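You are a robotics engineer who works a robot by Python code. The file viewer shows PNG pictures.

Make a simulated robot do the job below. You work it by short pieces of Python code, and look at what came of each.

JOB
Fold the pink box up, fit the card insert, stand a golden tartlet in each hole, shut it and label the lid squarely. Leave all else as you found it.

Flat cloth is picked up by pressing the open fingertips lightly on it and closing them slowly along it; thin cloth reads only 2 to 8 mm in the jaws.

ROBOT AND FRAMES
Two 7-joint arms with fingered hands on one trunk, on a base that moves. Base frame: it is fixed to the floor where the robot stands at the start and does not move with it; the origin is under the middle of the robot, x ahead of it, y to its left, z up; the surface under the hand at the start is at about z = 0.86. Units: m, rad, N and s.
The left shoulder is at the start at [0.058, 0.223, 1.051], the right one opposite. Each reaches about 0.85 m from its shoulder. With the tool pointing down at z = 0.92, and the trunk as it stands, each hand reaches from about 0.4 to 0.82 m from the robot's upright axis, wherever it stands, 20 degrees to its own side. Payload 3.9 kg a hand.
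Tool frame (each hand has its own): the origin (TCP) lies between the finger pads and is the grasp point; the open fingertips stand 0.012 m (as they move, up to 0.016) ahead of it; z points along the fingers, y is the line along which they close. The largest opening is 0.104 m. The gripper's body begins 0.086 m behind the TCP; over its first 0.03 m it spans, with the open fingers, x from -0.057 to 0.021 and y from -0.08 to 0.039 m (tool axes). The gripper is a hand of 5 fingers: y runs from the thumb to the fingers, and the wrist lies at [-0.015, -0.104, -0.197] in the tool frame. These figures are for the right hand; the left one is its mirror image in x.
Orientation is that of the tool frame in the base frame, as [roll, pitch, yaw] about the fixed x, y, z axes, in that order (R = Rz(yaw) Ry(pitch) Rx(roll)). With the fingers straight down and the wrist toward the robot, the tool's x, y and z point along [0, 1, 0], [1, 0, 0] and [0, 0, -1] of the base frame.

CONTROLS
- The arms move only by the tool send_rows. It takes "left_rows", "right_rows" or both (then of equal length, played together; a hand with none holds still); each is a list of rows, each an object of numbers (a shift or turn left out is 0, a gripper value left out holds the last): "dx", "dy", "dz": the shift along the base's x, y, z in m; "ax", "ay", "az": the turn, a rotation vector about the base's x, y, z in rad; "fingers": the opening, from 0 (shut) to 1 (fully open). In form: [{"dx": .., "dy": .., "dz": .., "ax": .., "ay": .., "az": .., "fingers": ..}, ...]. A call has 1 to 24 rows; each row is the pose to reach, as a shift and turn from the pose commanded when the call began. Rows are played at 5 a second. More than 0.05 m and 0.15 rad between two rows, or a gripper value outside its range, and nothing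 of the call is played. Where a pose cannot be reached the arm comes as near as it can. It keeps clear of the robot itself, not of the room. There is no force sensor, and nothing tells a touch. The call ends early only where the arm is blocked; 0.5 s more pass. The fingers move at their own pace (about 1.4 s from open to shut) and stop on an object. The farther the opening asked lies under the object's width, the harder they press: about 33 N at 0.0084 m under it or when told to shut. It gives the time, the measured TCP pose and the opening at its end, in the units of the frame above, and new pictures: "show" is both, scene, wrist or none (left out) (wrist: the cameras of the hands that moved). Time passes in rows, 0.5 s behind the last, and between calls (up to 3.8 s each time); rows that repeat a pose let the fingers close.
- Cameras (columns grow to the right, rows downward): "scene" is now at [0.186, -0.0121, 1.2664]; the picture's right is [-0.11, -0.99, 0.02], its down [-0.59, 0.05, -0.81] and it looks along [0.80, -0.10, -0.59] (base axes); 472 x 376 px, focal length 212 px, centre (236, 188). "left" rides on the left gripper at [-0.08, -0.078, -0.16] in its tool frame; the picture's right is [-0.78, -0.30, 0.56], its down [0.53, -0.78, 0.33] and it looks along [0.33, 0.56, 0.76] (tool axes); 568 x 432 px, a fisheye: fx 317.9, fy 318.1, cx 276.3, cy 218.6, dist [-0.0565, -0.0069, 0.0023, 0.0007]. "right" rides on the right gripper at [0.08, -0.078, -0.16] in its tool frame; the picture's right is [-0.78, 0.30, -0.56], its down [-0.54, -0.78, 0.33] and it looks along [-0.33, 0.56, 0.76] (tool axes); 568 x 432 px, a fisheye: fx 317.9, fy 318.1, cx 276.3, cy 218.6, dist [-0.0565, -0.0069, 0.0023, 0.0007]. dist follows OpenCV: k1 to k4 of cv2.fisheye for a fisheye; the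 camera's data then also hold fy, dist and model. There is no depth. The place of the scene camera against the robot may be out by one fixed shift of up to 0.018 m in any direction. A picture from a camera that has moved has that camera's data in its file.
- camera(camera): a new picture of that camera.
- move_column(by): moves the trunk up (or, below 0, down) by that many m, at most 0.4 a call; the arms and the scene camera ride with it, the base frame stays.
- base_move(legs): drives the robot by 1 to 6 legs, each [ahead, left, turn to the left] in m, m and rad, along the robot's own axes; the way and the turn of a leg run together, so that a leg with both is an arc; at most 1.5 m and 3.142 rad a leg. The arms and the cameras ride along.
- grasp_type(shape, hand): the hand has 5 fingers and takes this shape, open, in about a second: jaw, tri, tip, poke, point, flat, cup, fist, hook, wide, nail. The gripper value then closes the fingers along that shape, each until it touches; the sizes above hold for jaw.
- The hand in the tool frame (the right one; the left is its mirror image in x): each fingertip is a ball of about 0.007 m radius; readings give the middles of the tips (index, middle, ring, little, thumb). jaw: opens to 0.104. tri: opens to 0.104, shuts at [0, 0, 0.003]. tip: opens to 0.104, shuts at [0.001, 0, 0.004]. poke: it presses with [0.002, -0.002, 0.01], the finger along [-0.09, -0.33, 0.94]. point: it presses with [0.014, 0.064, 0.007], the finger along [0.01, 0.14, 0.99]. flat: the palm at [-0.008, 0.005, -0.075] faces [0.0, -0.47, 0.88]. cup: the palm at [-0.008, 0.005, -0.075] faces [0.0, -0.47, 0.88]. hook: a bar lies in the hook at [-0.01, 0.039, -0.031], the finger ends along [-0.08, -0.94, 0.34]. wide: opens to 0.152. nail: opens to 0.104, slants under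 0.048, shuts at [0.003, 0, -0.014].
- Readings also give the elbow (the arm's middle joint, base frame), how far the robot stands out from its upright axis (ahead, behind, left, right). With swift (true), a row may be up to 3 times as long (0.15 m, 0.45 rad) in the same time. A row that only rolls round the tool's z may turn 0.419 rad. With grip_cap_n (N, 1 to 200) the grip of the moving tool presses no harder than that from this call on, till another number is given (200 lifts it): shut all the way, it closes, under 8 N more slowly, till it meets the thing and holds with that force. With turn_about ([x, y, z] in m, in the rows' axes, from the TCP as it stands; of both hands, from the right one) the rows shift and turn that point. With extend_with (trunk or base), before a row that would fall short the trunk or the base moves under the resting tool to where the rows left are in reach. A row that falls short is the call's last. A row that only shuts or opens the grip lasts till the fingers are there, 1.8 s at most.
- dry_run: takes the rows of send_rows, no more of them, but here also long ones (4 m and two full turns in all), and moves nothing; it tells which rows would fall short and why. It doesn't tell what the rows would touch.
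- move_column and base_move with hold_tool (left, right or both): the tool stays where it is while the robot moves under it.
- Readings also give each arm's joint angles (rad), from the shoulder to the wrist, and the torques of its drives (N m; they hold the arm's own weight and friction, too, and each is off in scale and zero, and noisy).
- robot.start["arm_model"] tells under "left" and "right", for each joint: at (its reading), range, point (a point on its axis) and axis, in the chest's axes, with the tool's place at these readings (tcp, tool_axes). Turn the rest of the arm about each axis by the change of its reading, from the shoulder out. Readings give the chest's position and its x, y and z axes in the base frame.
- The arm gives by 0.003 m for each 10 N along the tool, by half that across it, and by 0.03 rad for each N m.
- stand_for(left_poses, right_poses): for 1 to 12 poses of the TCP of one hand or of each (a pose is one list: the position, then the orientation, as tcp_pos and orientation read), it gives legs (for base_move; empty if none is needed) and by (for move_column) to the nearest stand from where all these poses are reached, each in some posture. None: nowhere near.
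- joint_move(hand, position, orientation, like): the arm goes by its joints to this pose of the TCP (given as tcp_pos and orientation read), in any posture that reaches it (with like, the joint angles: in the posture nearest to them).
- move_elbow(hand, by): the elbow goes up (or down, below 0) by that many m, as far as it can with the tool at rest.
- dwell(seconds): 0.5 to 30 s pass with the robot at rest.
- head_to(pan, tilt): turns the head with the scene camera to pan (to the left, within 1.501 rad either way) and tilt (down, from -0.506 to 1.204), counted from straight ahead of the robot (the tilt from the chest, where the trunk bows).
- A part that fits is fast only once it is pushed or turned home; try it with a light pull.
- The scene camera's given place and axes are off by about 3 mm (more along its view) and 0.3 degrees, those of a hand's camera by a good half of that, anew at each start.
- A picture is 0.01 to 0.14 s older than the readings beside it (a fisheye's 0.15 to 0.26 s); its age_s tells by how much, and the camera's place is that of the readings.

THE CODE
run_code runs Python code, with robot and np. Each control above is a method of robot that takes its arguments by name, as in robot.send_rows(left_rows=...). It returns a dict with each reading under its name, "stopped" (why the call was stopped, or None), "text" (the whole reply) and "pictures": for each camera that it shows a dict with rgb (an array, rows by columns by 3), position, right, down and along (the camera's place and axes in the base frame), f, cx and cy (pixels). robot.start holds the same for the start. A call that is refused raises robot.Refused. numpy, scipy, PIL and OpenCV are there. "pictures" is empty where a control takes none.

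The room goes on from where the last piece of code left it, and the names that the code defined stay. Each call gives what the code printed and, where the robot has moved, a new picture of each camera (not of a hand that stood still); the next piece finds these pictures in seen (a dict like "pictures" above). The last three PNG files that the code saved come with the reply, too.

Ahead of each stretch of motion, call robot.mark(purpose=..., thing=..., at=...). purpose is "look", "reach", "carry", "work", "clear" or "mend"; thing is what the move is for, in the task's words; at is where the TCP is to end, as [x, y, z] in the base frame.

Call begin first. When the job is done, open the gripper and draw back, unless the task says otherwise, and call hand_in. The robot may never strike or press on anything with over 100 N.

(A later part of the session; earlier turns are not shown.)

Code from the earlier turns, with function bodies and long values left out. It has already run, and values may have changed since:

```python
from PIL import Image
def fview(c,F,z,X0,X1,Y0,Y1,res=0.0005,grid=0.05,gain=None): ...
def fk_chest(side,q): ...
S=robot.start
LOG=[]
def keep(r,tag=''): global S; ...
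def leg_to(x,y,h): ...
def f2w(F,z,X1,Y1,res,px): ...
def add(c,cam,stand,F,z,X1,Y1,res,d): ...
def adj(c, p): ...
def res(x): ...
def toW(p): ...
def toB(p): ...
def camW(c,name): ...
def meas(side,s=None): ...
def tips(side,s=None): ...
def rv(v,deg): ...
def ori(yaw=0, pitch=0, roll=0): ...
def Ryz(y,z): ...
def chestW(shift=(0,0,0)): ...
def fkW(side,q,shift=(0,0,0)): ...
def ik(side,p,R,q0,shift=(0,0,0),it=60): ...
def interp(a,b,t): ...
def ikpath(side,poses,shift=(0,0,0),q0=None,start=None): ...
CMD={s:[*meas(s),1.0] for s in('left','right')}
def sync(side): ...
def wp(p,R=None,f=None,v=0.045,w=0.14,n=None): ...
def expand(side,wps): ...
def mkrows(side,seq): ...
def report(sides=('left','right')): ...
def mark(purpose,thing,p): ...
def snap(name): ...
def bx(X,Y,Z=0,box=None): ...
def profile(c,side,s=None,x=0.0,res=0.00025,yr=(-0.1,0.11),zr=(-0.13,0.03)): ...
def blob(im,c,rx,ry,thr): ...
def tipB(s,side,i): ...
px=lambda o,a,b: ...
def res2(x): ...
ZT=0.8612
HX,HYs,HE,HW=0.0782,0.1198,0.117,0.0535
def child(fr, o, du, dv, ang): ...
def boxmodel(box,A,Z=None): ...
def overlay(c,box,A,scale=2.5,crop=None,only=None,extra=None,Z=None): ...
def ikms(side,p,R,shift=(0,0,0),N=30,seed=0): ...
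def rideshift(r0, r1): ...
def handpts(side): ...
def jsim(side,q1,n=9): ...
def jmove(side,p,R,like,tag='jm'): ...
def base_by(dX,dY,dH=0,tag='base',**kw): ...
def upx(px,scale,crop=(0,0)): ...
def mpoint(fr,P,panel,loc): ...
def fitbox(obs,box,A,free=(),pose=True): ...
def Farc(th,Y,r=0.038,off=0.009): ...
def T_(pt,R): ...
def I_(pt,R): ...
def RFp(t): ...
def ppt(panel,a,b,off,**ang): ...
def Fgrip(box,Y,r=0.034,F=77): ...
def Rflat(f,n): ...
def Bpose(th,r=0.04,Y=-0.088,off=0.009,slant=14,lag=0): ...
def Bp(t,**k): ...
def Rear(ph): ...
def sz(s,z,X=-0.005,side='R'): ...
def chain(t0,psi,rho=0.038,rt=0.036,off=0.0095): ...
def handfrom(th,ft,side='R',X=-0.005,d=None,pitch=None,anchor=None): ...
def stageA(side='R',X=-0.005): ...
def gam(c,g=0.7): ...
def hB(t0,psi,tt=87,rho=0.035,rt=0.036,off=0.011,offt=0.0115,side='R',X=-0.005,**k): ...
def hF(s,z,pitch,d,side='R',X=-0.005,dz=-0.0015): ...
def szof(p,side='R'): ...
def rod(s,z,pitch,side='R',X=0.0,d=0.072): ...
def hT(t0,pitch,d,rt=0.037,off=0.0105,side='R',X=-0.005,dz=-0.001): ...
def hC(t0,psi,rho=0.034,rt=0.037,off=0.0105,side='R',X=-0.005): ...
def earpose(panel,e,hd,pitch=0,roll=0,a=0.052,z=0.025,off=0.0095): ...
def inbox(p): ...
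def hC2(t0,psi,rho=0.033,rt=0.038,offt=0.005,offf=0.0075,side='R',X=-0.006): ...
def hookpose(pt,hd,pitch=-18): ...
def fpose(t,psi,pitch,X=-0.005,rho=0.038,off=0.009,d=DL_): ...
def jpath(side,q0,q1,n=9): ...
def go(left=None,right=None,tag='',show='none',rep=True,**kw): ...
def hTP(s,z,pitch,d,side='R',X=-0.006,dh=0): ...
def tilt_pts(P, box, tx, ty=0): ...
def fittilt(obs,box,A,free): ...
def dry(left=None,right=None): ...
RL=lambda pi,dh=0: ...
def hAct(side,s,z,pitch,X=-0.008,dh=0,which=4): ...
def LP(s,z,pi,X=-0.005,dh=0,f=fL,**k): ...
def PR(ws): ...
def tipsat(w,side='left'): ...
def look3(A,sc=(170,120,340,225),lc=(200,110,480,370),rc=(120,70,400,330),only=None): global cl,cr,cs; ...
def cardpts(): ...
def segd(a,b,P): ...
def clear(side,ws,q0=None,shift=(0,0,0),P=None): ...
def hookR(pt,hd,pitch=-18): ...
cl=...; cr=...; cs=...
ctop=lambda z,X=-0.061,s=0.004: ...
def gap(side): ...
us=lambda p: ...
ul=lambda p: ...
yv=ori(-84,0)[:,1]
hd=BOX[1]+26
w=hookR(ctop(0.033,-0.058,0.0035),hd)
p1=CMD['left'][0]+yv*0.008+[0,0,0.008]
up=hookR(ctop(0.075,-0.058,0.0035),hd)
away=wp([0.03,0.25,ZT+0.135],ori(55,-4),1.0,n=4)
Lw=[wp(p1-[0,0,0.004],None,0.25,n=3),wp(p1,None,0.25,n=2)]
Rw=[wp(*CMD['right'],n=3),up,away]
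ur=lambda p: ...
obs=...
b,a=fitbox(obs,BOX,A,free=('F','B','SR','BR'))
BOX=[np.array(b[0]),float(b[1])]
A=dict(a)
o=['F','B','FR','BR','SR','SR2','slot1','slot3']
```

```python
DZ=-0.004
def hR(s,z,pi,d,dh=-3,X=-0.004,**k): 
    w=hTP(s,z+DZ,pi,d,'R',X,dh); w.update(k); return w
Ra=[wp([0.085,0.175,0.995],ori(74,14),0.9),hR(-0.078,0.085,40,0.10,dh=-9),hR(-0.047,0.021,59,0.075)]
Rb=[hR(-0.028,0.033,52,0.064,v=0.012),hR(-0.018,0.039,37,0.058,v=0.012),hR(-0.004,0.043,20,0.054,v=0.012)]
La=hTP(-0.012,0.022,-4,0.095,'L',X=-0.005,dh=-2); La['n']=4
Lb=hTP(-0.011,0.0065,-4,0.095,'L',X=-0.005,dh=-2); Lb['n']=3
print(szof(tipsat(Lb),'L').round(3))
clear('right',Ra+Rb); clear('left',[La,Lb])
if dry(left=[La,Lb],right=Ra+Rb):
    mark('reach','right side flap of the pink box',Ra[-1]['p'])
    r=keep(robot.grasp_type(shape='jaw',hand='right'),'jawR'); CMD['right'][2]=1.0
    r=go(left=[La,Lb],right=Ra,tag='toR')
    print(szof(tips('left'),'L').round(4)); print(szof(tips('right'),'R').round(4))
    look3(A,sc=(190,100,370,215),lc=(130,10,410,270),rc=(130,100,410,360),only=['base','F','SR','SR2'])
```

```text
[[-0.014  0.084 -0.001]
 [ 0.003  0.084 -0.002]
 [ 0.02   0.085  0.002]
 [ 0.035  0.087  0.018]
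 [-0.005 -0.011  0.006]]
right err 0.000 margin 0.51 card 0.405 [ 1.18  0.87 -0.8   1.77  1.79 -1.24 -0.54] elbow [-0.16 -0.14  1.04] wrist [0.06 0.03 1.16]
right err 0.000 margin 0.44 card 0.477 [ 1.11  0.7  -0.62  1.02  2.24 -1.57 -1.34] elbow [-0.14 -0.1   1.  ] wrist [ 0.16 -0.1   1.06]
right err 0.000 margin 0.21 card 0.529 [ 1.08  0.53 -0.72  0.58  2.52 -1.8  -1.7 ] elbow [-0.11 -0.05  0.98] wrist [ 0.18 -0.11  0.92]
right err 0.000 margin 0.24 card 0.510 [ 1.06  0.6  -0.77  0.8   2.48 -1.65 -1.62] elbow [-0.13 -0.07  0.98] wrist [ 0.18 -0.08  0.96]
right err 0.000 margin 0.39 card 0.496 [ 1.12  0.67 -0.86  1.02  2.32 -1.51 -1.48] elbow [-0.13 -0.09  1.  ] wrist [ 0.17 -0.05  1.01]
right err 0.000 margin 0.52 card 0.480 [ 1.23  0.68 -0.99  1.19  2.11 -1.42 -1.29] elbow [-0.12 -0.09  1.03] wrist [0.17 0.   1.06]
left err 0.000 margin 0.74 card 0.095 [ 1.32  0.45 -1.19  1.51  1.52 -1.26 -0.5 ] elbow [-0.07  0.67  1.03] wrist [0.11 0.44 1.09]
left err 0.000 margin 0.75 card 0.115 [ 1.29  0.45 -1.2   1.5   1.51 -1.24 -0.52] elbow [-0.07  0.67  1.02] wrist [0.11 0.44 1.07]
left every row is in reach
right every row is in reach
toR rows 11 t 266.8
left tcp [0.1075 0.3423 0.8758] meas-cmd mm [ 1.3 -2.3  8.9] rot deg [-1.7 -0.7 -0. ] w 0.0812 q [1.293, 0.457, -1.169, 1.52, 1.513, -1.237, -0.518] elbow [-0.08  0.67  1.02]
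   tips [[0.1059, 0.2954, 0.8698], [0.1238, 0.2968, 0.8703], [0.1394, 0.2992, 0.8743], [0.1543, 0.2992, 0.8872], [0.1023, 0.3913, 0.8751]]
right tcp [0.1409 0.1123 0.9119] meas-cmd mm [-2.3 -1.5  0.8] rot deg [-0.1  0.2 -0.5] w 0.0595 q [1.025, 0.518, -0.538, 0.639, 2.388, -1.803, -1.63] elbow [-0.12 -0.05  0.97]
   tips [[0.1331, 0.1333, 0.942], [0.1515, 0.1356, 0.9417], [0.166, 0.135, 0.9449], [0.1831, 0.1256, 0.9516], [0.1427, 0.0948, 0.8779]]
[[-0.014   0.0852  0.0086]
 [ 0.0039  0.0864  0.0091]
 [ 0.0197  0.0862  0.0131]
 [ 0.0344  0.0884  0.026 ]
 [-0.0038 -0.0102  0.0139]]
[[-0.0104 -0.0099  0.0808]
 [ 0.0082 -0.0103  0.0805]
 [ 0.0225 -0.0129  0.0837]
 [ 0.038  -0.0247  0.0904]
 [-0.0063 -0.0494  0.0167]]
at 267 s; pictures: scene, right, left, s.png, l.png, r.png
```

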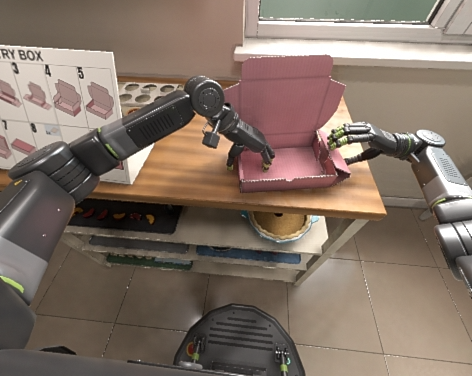

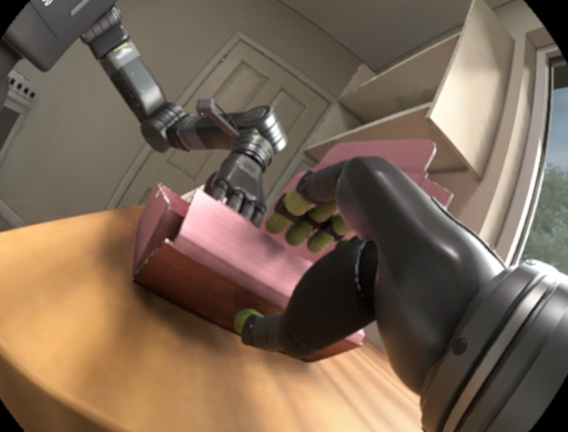

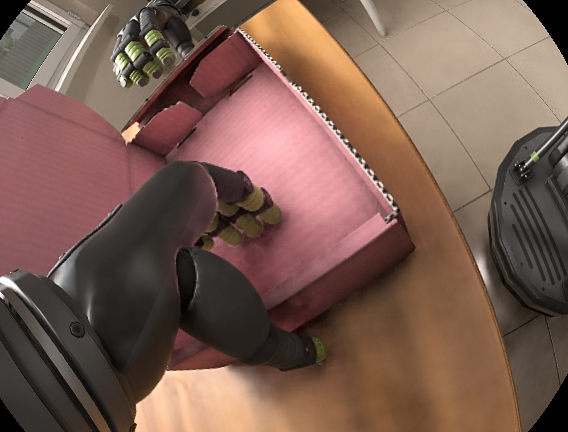

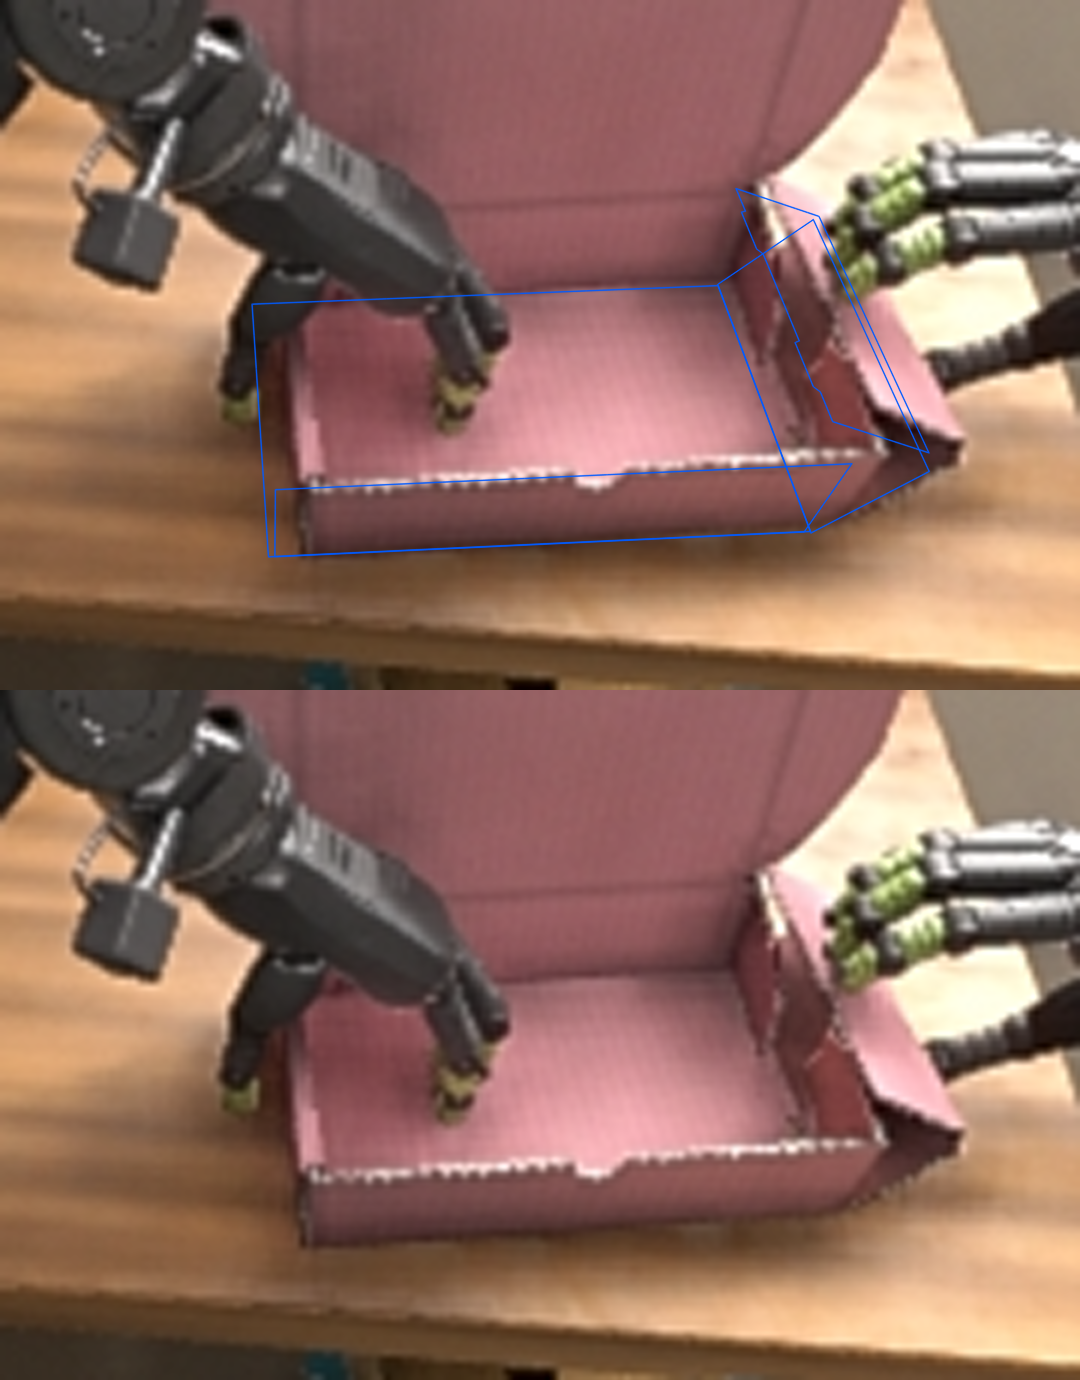

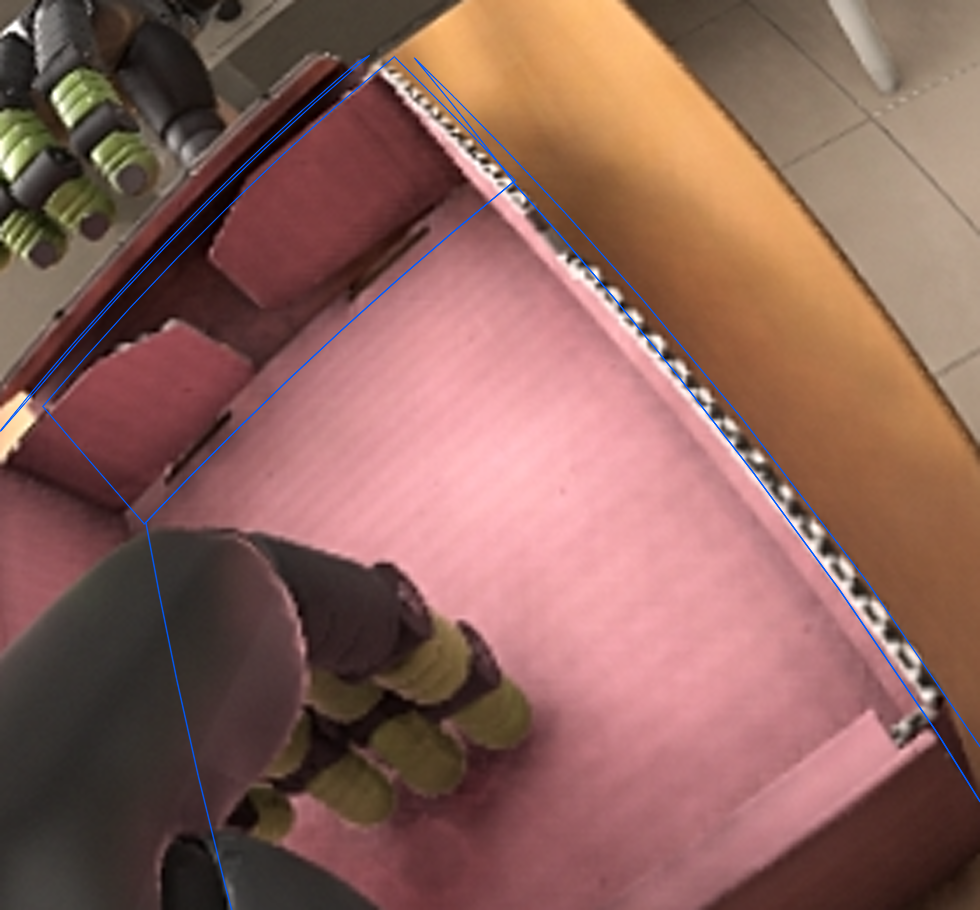

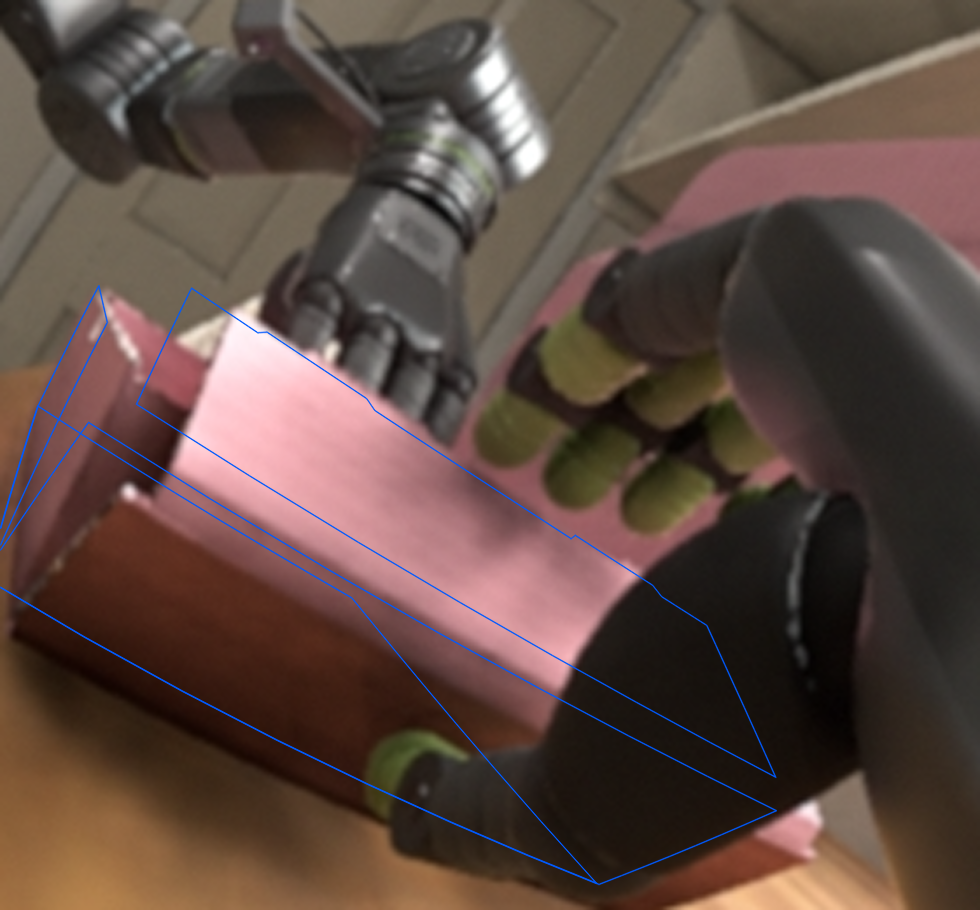

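```python
us=lambda p:upx(p,6,(190,100)); ul=lambda p:upx(p,3.5,(130,10)); ur=lambda p:upx(p,3.5,(130,100))
obs=[(cs,'F',(0,HE),us((310,555))),(cs,'F',(HW,HE),us((316,487))),(cs,'F',(HW,-HE),us((882,450))),(cs,'F',(0,-HE),us((840,520))),(cs,'B',(0,-HE),us((735,278))),(cs,'B',(HW,-HE),us((757,185))),(cs,'SR',(0.0543,-0.079),us((960,458))),
(cl,'F',(HW,HE),ul((935,705))),(cl,'F',(HW,-HE),ul((372,65))),(cl,'B',(0,-HE),ul((128,515))),(cl,'slot3',None,ul((390,262))),(cl,'slot1',None,ul((198,447))),
(cr,'SR',(0,-0.079),ur((14,635))),(cr,'SR',(0.0543,-0.079),ur((127,497))),(cr,'SR2',(0.0515,-0.072),ur((232,315))),(cr,'F',(HW,HE),ur((105,292)))]
b,a=fitbox(obs,BOX,A,free=('F','B','SR','SR2'))
BOX=[np.array(b[0]),float(b[1])]; A=dict(a)
print(szof(tips('right'),'R').round(4))
DZ=-0.001
Rb=[hR(-0.027,0.033,52,0.066,v=0.012),hR(-0.017,0.039,37,0.059,v=0.012),hR(-0.003,0.043,20,0.054,v=0.012)]
mark('work','right side wall of the pink box',Rb[-1]['p'])
r=go(right=Rb,tag='upR')
print(szof(tips('left'),'L').round(4)); print(szof(tips('right'),'R').round(4))
A.update(SR=89,SR1=50,SR2=52)
look3(A,sc=(190,100,370,215),lc=(110,0,330,200),rc=(130,100,410,360),only=['base','F','SR','SR2'])
```

```text
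fit [array([0.1307, 0.2511]), np.float64(9.796005574758679)] {'F': 86.4, 'B': 84.3, 'SR': 43.3, 'SR2': 59.7} res [0.5 1.  0.9 1.5 1.2 0.  0.2 2.2 1.  1.8 0.6 0.8 4.  0.1 0.4 0.8]
[[-0.0177  0.0033  0.0808]
 [ 0.0009  0.0024  0.0805]
 [ 0.0151 -0.0006  0.0837]
 [ 0.0303 -0.0128  0.0904]
 [-0.0147 -0.0363  0.0167]]
upR rows 7 t 268.8
right tcp [0.1444 0.1518 0.9165] meas-cmd mm [-0.4 -1.6  1.8] rot deg [-0.1 -0.2 -0.4] w 0.0381 q [1.18, 0.614, -0.805, 1.117, 1.977, -1.553, -1.293] elbow [-0.11 -0.08  1.01]
   tips [[0.1349, 0.1786, 0.9226], [0.152, 0.1786, 0.9219], [0.1696, 0.1797, 0.9259], [0.1842, 0.1795, 0.9376], [0.1473, 0.1256, 0.9044]]
[[-0.0145  0.072   0.009 ]
 [ 0.0013  0.0734  0.0093]
 [ 0.0171  0.0736  0.0133]
 [ 0.0317  0.0762  0.0263]
 [-0.0041 -0.0234  0.0141]]
[[-0.0082  0.0476  0.0614]
 [ 0.0086  0.0447  0.0607]
 [ 0.0261  0.0428  0.0647]
 [ 0.0406  0.0401  0.0764]
 [-0.005  -0.0067  0.0432]]
at 269 s; pictures: scene, right, s.png, l.png, r.png
```

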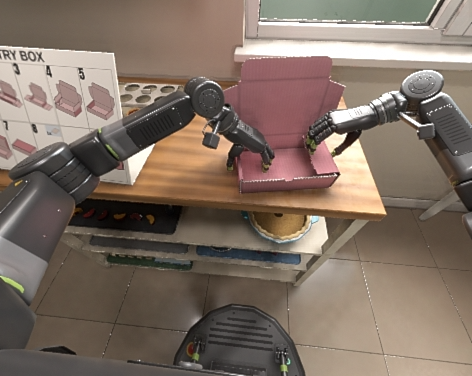

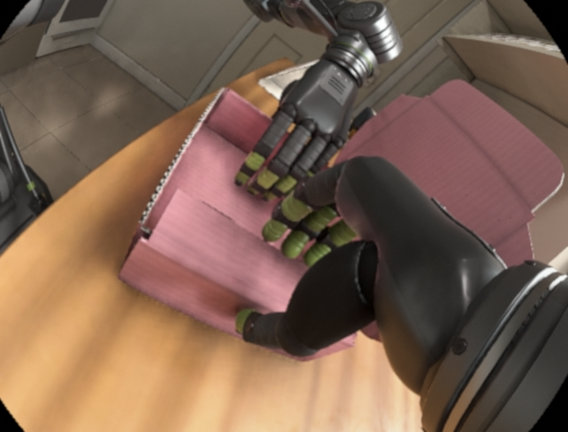

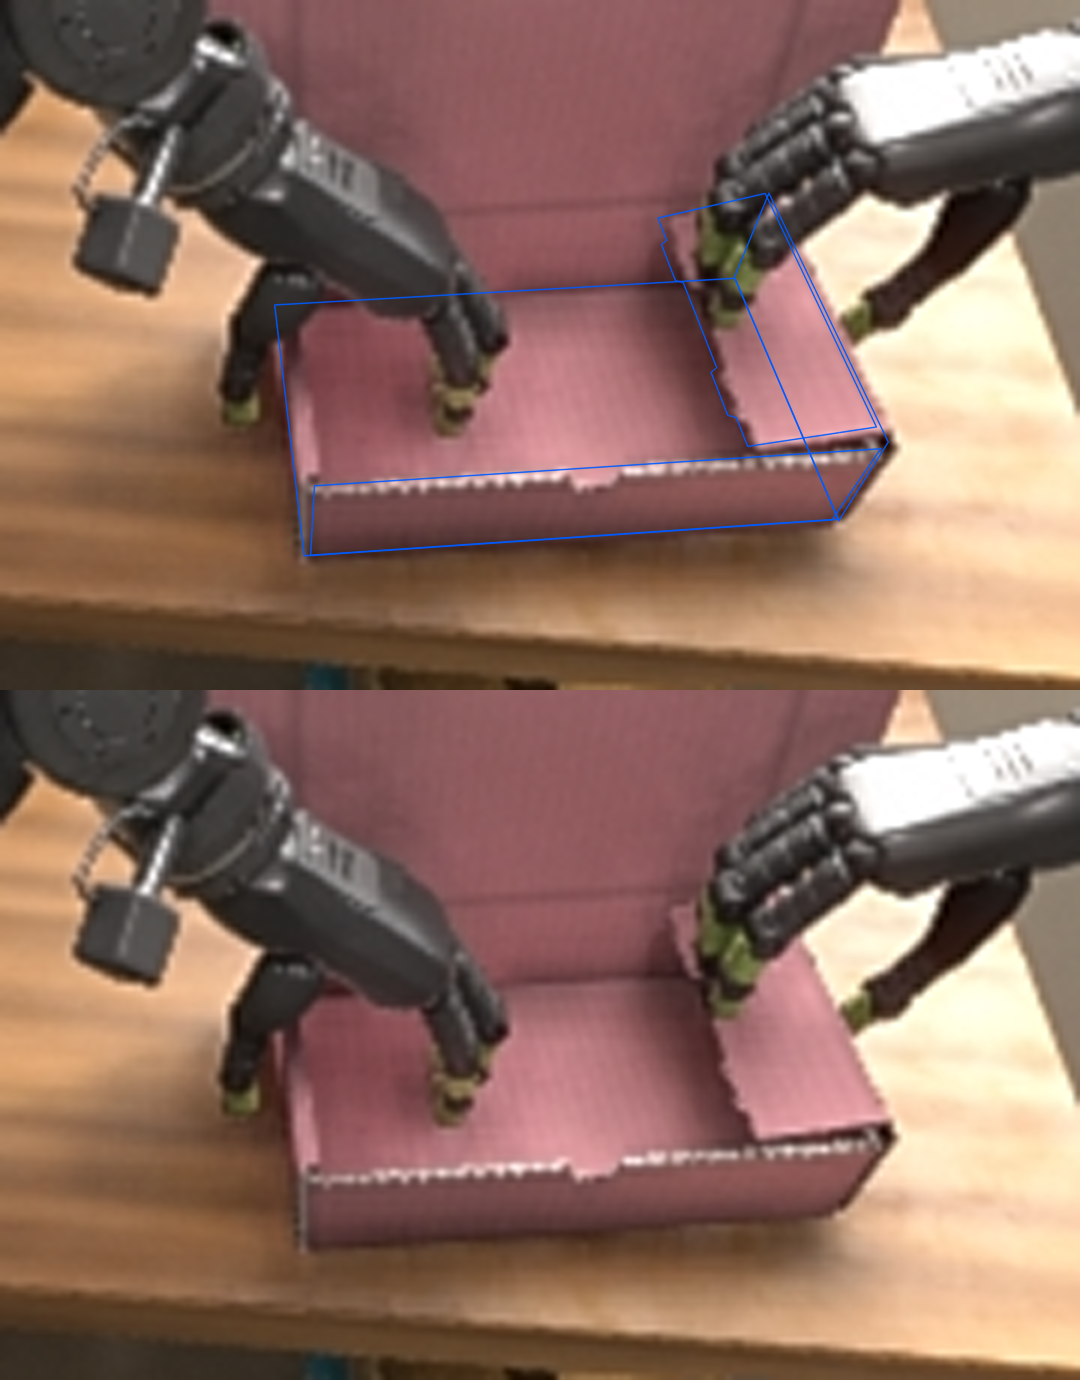

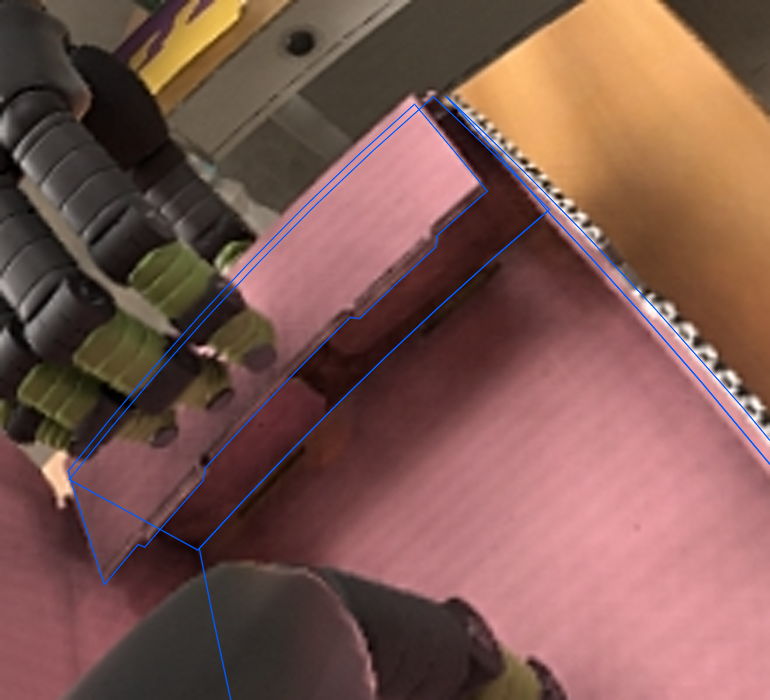

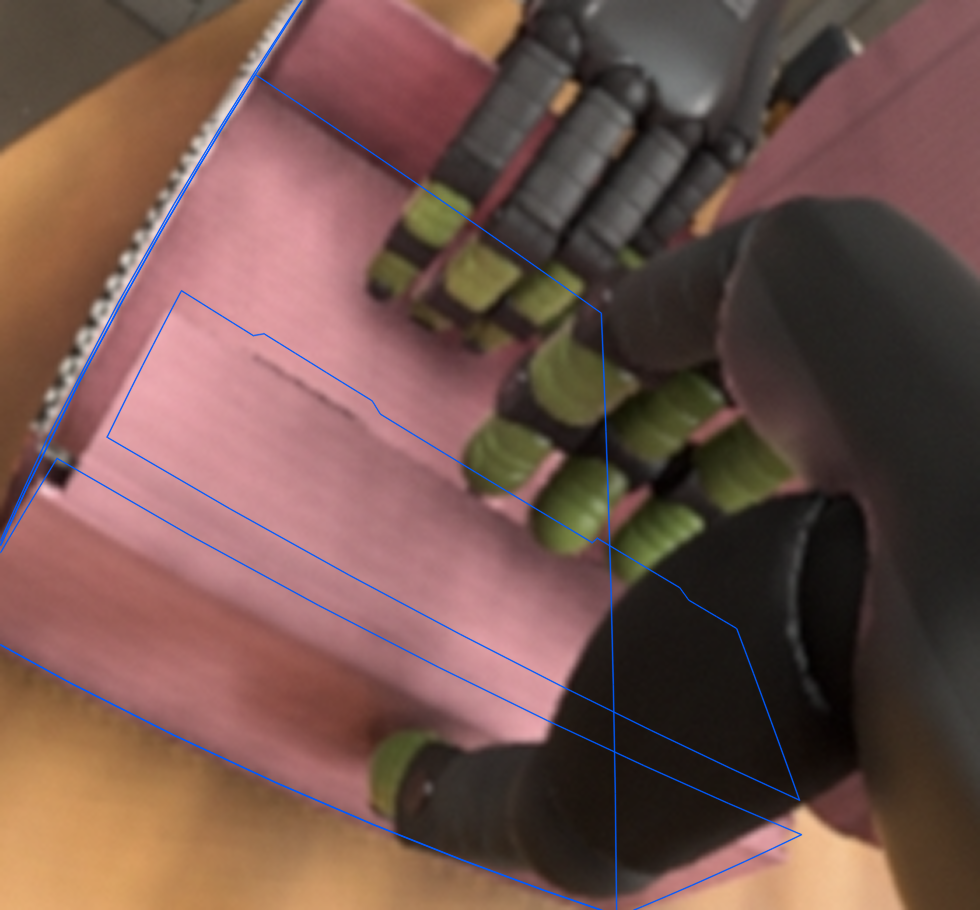

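```python
Rc=[hR(-0.001,0.043,10,0.043,v=0.008),hR(-0.002,0.038,1,0.036,v=0.008)]
mark('work','right side wall of the pink box',Rc[-1]['p'])
r=go(right=Rc,tag='rollR4')
print(szof(tips('right'),'R').round(4))
A.update(SR=89,SR1=70,SR2=72)
look3(A,sc=(190,100,370,215),lc=(110,0,330,200),rc=(100,100,380,360),only=['base','F','SR','SR2'])
```

```text
rollR4 rows 4 t 270.5
right tcp [0.146  0.1404 0.9039] meas-cmd mm [ 0.6 -7.9  2.9] rot deg [-0.2 -0.1 -0.4] w 0.0179 q [1.278, 0.606, -0.939, 1.213, 1.744, -1.576, -1.155] elbow [-0.1  -0.07  1.03]
   tips [[0.1391, 0.1502, 0.9022], [0.156, 0.1531, 0.9009], [0.1732, 0.156, 0.9039], [0.1864, 0.1594, 0.9159], [0.148, 0.1282, 0.9028]]
[[-0.0089  0.0189  0.041 ]
 [ 0.0083  0.0189  0.0397]
 [ 0.0257  0.0189  0.0427]
 [ 0.0393  0.0199  0.0547]
 [-0.0038 -0.0042  0.0416]]
at 270 s; pictures: scene, right, s.png, l.png, r.png
```

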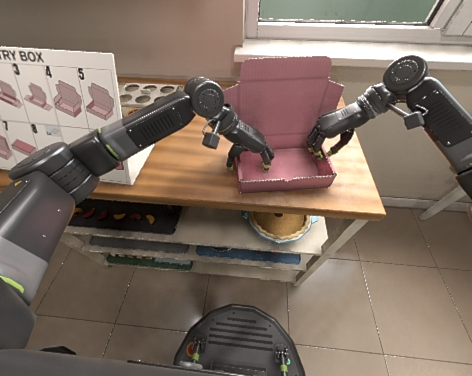

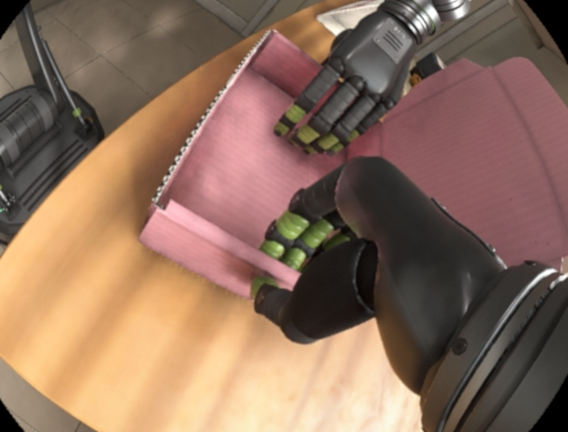

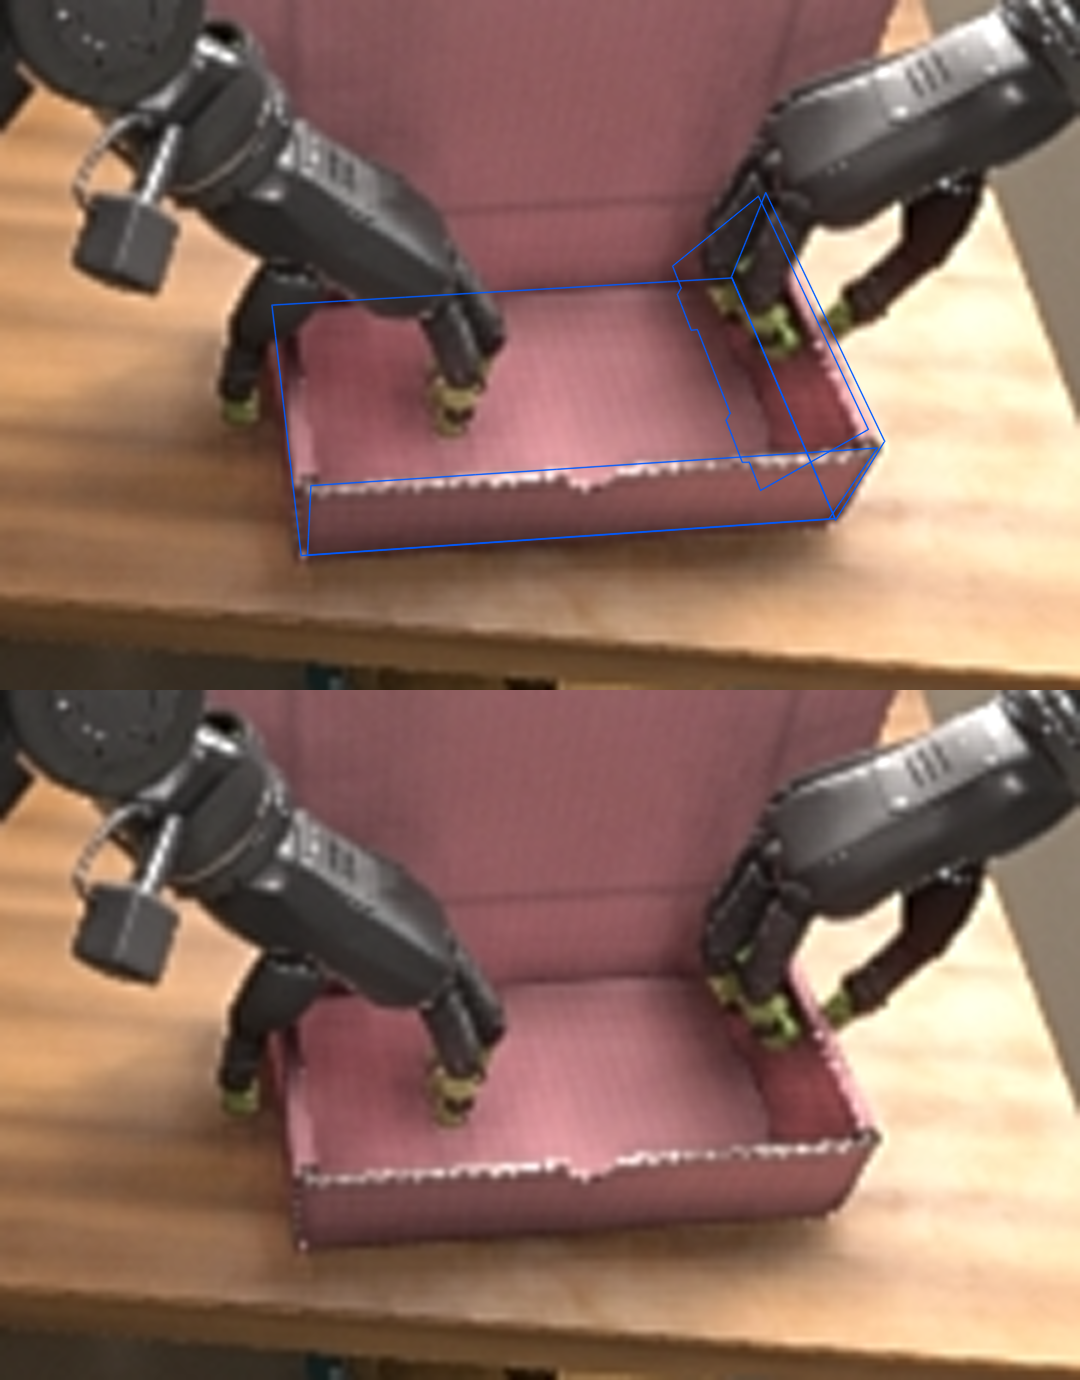

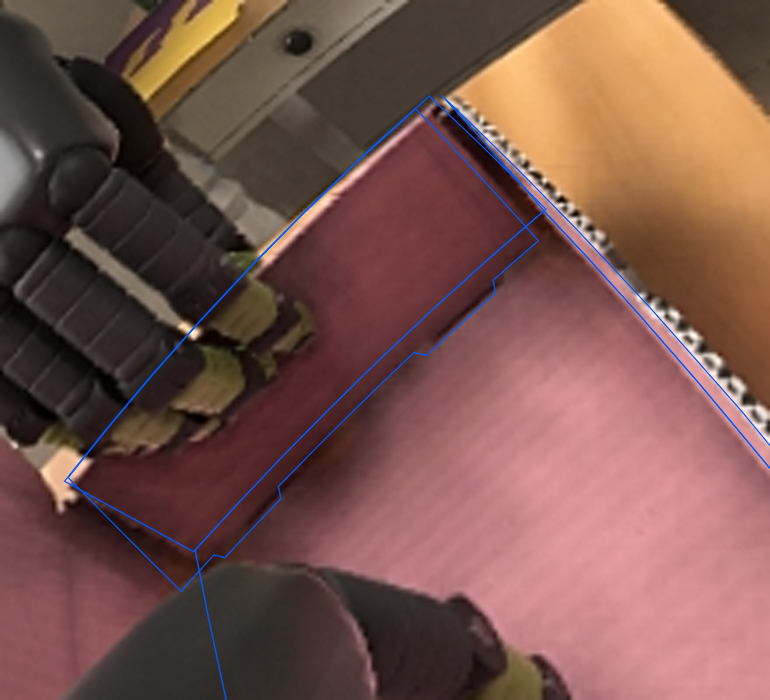

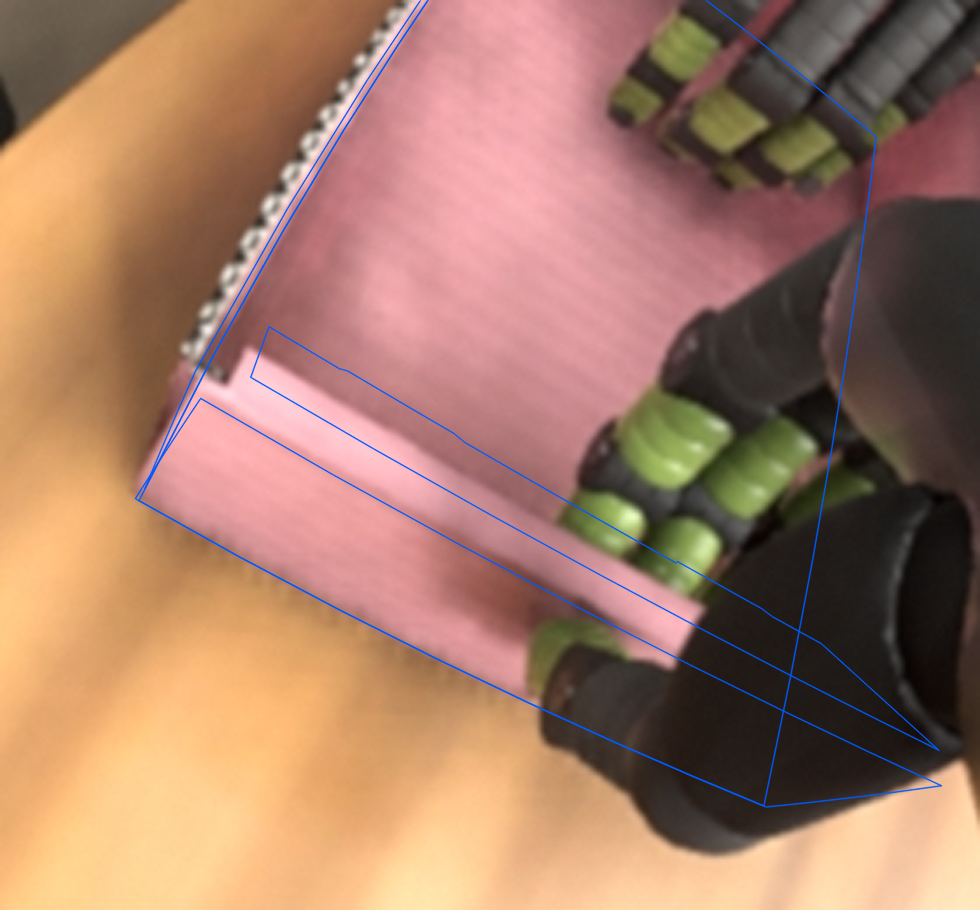

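```python
DZ=-0.002
Rd=[hR(-0.006,0.034,5,0.040,n=2),hR(-0.007,0.0095,9,0.040,n=4)]
mark('work','right side wall of the pink box',Rd[-1]['p'])
r=go(right=Rd,tag='lowR')
print(gap('right')); print(szof(tips('right'),'R').round(4))
A.update(SR=89,SR1=80,SR2=78)
look3(A,sc=(190,100,370,215),lc=(110,0,330,200),rc=(100,100,380,360),only=['base','F','SR','SR2'])
```

```text
lowR rows 6 t 272.2
right tcp [0.1435 0.1433 0.8752] meas-cmd mm [-2.5 -1.3  0.9] rot deg [-0.2 -0.3 -0.1] w 0.0273 q [1.194, 0.62, -0.911, 1.155, 1.841, -1.517, -1.278] elbow [-0.11 -0.08  1.01]
   tips [[0.1361, 0.1584, 0.8757], [0.1536, 0.161, 0.8752], [0.1696, 0.164, 0.8779], [0.1828, 0.1646, 0.8899], [0.145, 0.1286, 0.8726]]
[0.0308 0.0312 0.0327]
[[-0.0104  0.0275  0.0145]
 [ 0.0073  0.0271  0.014 ]
 [ 0.0235  0.0273  0.0167]
 [ 0.0366  0.0256  0.0287]
 [-0.0067 -0.0034  0.0114]]
at 272 s; pictures: scene, right, s.png, l.png, r.png
```

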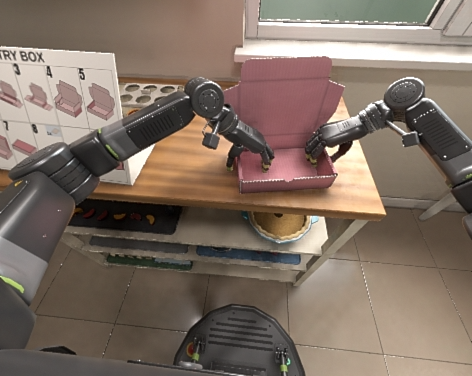

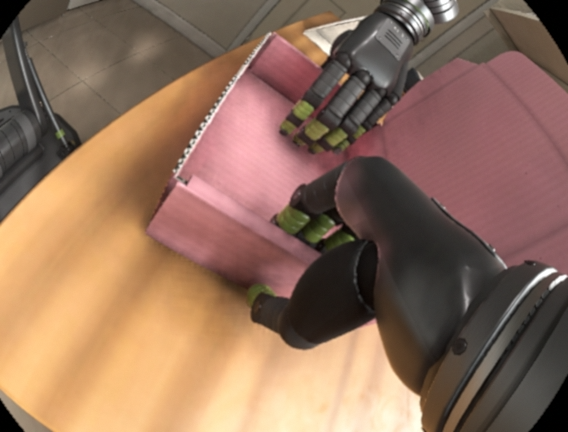

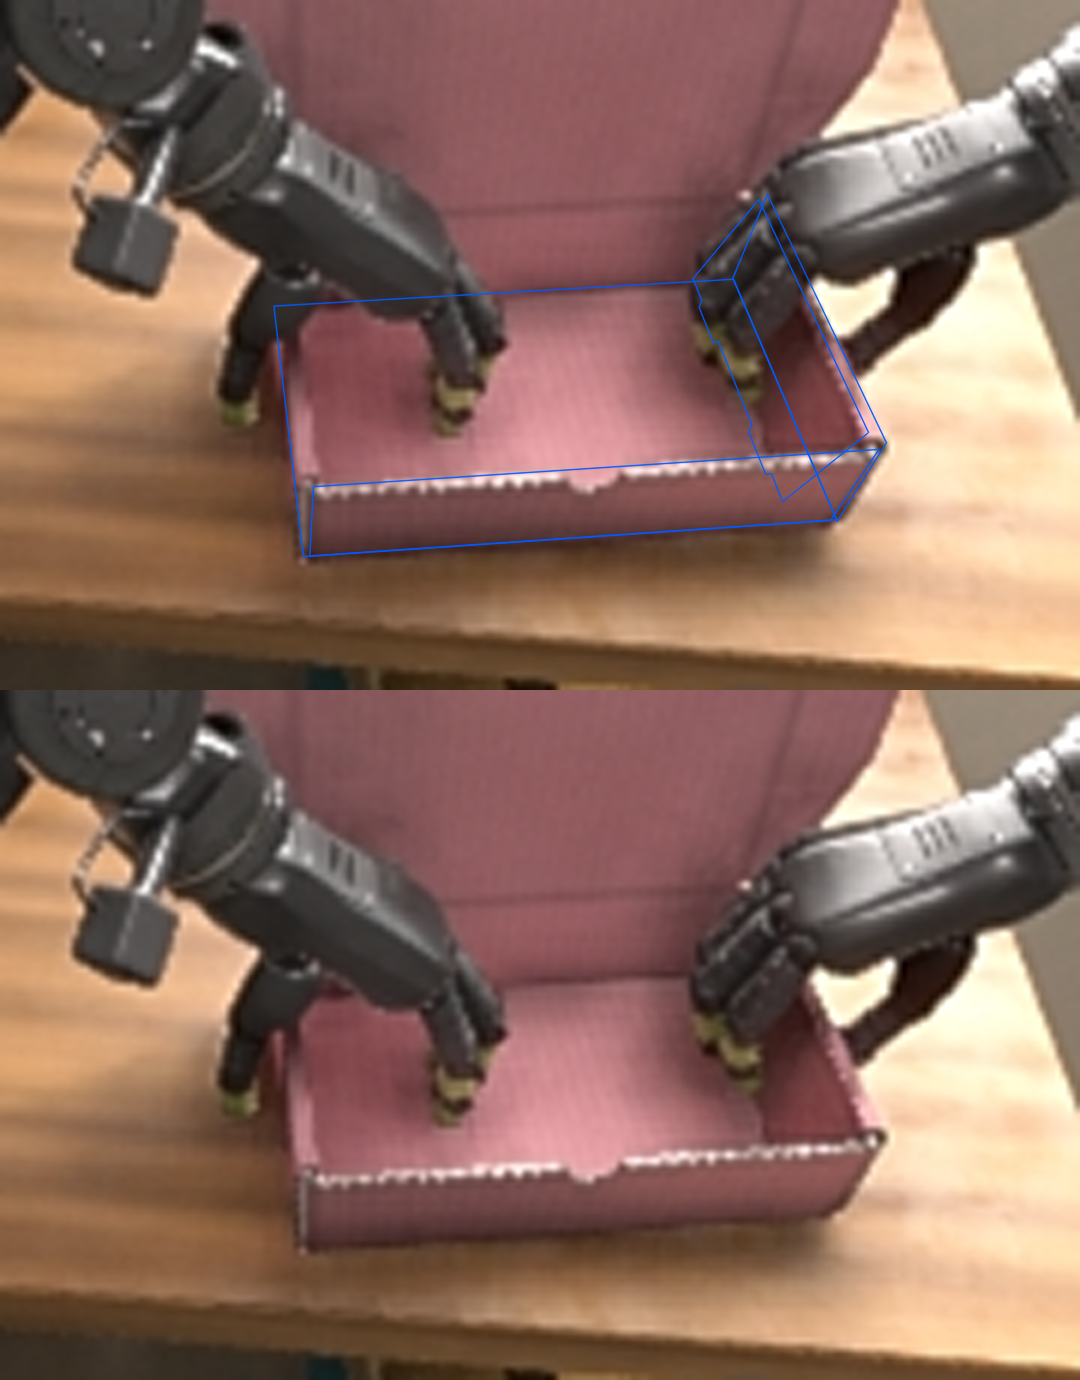

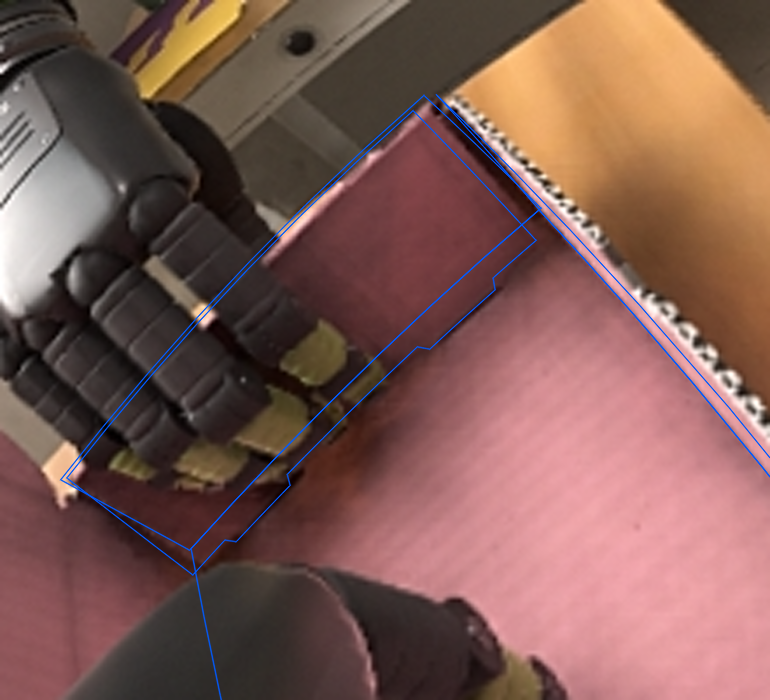

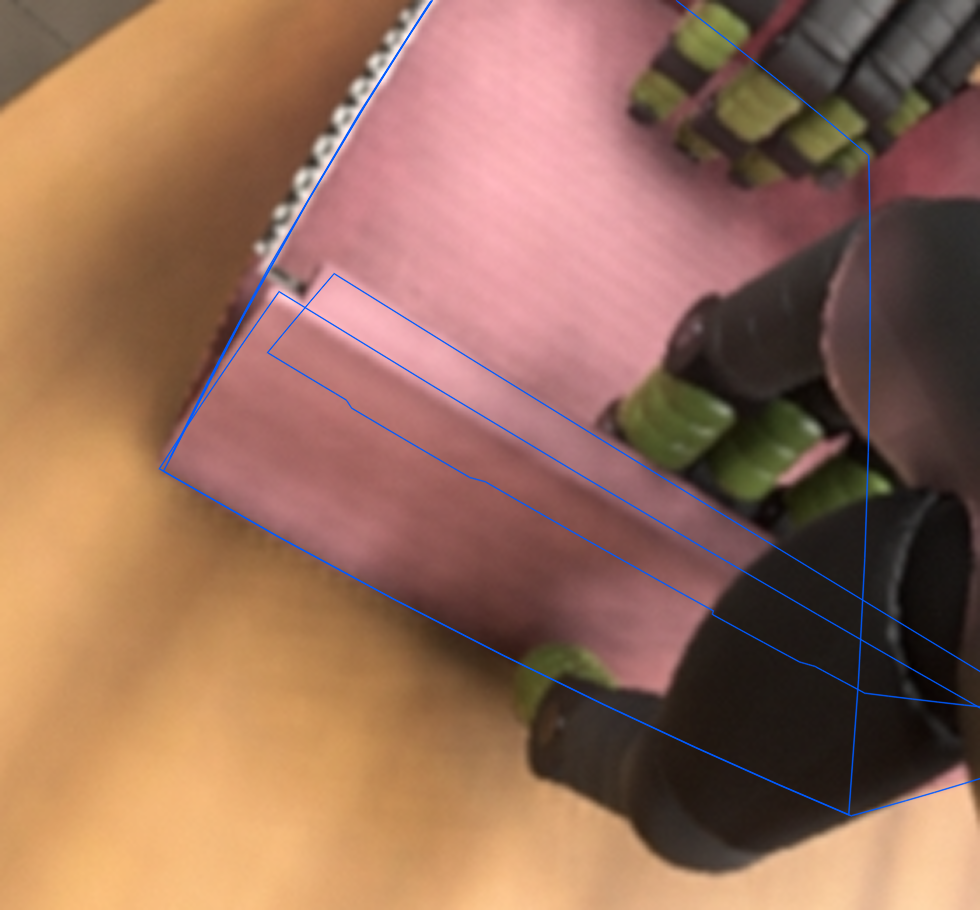

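```python
pc=wp(sz(0.007,0.0145,-0.005,'R'),ori(BOX[1]+90,7),None,n=3)
pc2=wp(pc['p'],None,0.0,n=3)
rtop=lambda z,X=-0.058,s=0.0035: sz(s,z,X,'R')
hov=hookpose(rtop(0.115,-0.075,0.045),BOX[1]-40,-15); hov['f']=0.8; hov['n']=6
up=wp(CMD['left'][0]+[0,0,0.085],None,None,n=3,v=0.03)
clear('left',[up,hov])
if dry(left=[dict(up,R=CMD['left'][1]),hov]):
    mark('work','right side wall of the pink box',pc['p'])
    r=go(left=[up,hov],right=[pc,pc2],tag='sqR',grip_cap_n=200)
    mark('reach','top of the right side wall',hov['p'])
    r=keep(robot.grasp_type(shape='hook',hand='left'),'hookL'); CMD['left'][2]=1.0
    print(gap('right')); print(szof(tips('right'),'R').round(4))
    A.update(SR=90,SR1=90,SR2=90)
    look3(A,sc=(190,100,370,215),lc=(140,110,420,380),rc=(100,100,380,360),only=['base','F','SR','SR2'])
```

```text
Traceback (most recent call last):
  File "code141", line 7, in <module>
    clear('left',[up,hov])
    ~~~~~^^^^^^^^^^^^^^^^^
  File "code124", line 16, in clear
    p,R=interp(cur,(w['p'],w['R']),t); q,e,mg,pts=ik(side,p,R,q,shift); worst=max(worst,e); mm=min(mm,mg)
        ~~~~~~^^^^^^^^^^^^^^^^^^^^^^^
  File "code8", line 40, in interp
    return a[0]+(b[0]-a[0])*t, Rot.from_rotvec(Rot.from_matrix(b[1]@a[1].T).as_rotvec()*t).as_matrix()@a[1]
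                                                               ~~~~^~~~~~~
ValueError: matmul: Input operand 0 does not have enough dimensions (has 0, gufunc core with signature (n?,k),(k,m?)->(n?,m?) requires 1)
at 272 s; pictures: none, as the robot has not moved
```

```python
up=wp(CMD['left'][0]+[0,0,0.085],CMD['left'][1],None,n=3,v=0.03)
clear('left',[up,hov])
if dry(left=[up,hov]):
    mark('work','right side wall of the pink box',pc['p'])
    r=go(left=[up,hov],right=[pc,pc2],tag='sqR',grip_cap_n=200)
    mark('reach','top of the right side wall',hov['p'])
    r=keep(robot.grasp_type(shape='hook',hand='left'),'hookL'); CMD['left'][2]=1.0
    print(gap('right')); print(szof(tips('right'),'R').round(4))
    A.update(SR=90,SR1=90,SR2=90)
    look3(A,sc=(190,100,370,215),lc=(140,110,420,380),rc=(100,100,380,360),only=['base','F','SR','SR2'])
```

```text
left err 0.000 margin 0.63 card 0.117 [ 1.43  0.43 -1.13  1.5   1.59 -1.37 -0.45] elbow [-0.06  0.67  1.06] wrist [0.11 0.44 1.16]
left err 0.000 margin 0.35 card 0.143 [ 1.66 -0.05 -1.32  1.5   1.23 -1.61  0.98] elbow [-0.04  0.51  1.13] wrist [-0.01  0.22  1.2 ]
left every row is in reach
sqR rows 10 t 275.6
left tcp [0.0222 0.1786 0.9863] meas-cmd mm [-1.1 -2.1 -0.4] rot deg [ 0.  -0.2  0.2] w 0.0836 q [1.679, -0.04, -1.346, 1.522, 1.251, -1.595, 1.005] elbow [-0.03  0.51  1.14]
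   tips [[0.0586, 0.1507, 0.9702], [0.0664, 0.1656, 0.9698], [0.0771, 0.1778, 0.9729], [0.0857, 0.1903, 0.9867], [-0.0206, 0.2033, 0.9958]]
right tcp [0.1445 0.1369 0.8753] meas-cmd mm [-0.4 -2.2 -0.4] rot deg [ 0.3  0.1 -0.5] w 0.0088 q [1.213, 0.611, -0.923, 1.141, 1.833, -1.557, -1.307] elbow [-0.11 -0.07  1.02]
   tips [[0.1376, 0.1484, 0.8732], [0.1527, 0.149, 0.8729], [0.1703, 0.1493, 0.8778], [0.1867, 0.151, 0.8881], [0.1437, 0.1306, 0.8749]]
[0.0175 0.0163 0.0144]
[[-0.0112  0.0172  0.0112]
 [ 0.0044  0.0157  0.0119]
 [ 0.0217  0.0129  0.0168]
 [ 0.0382  0.0117  0.0271]
 [-0.0076 -0.0009  0.0139]]
at 277 s; pictures: scene, right, left, s.png, l.png, r.png
```

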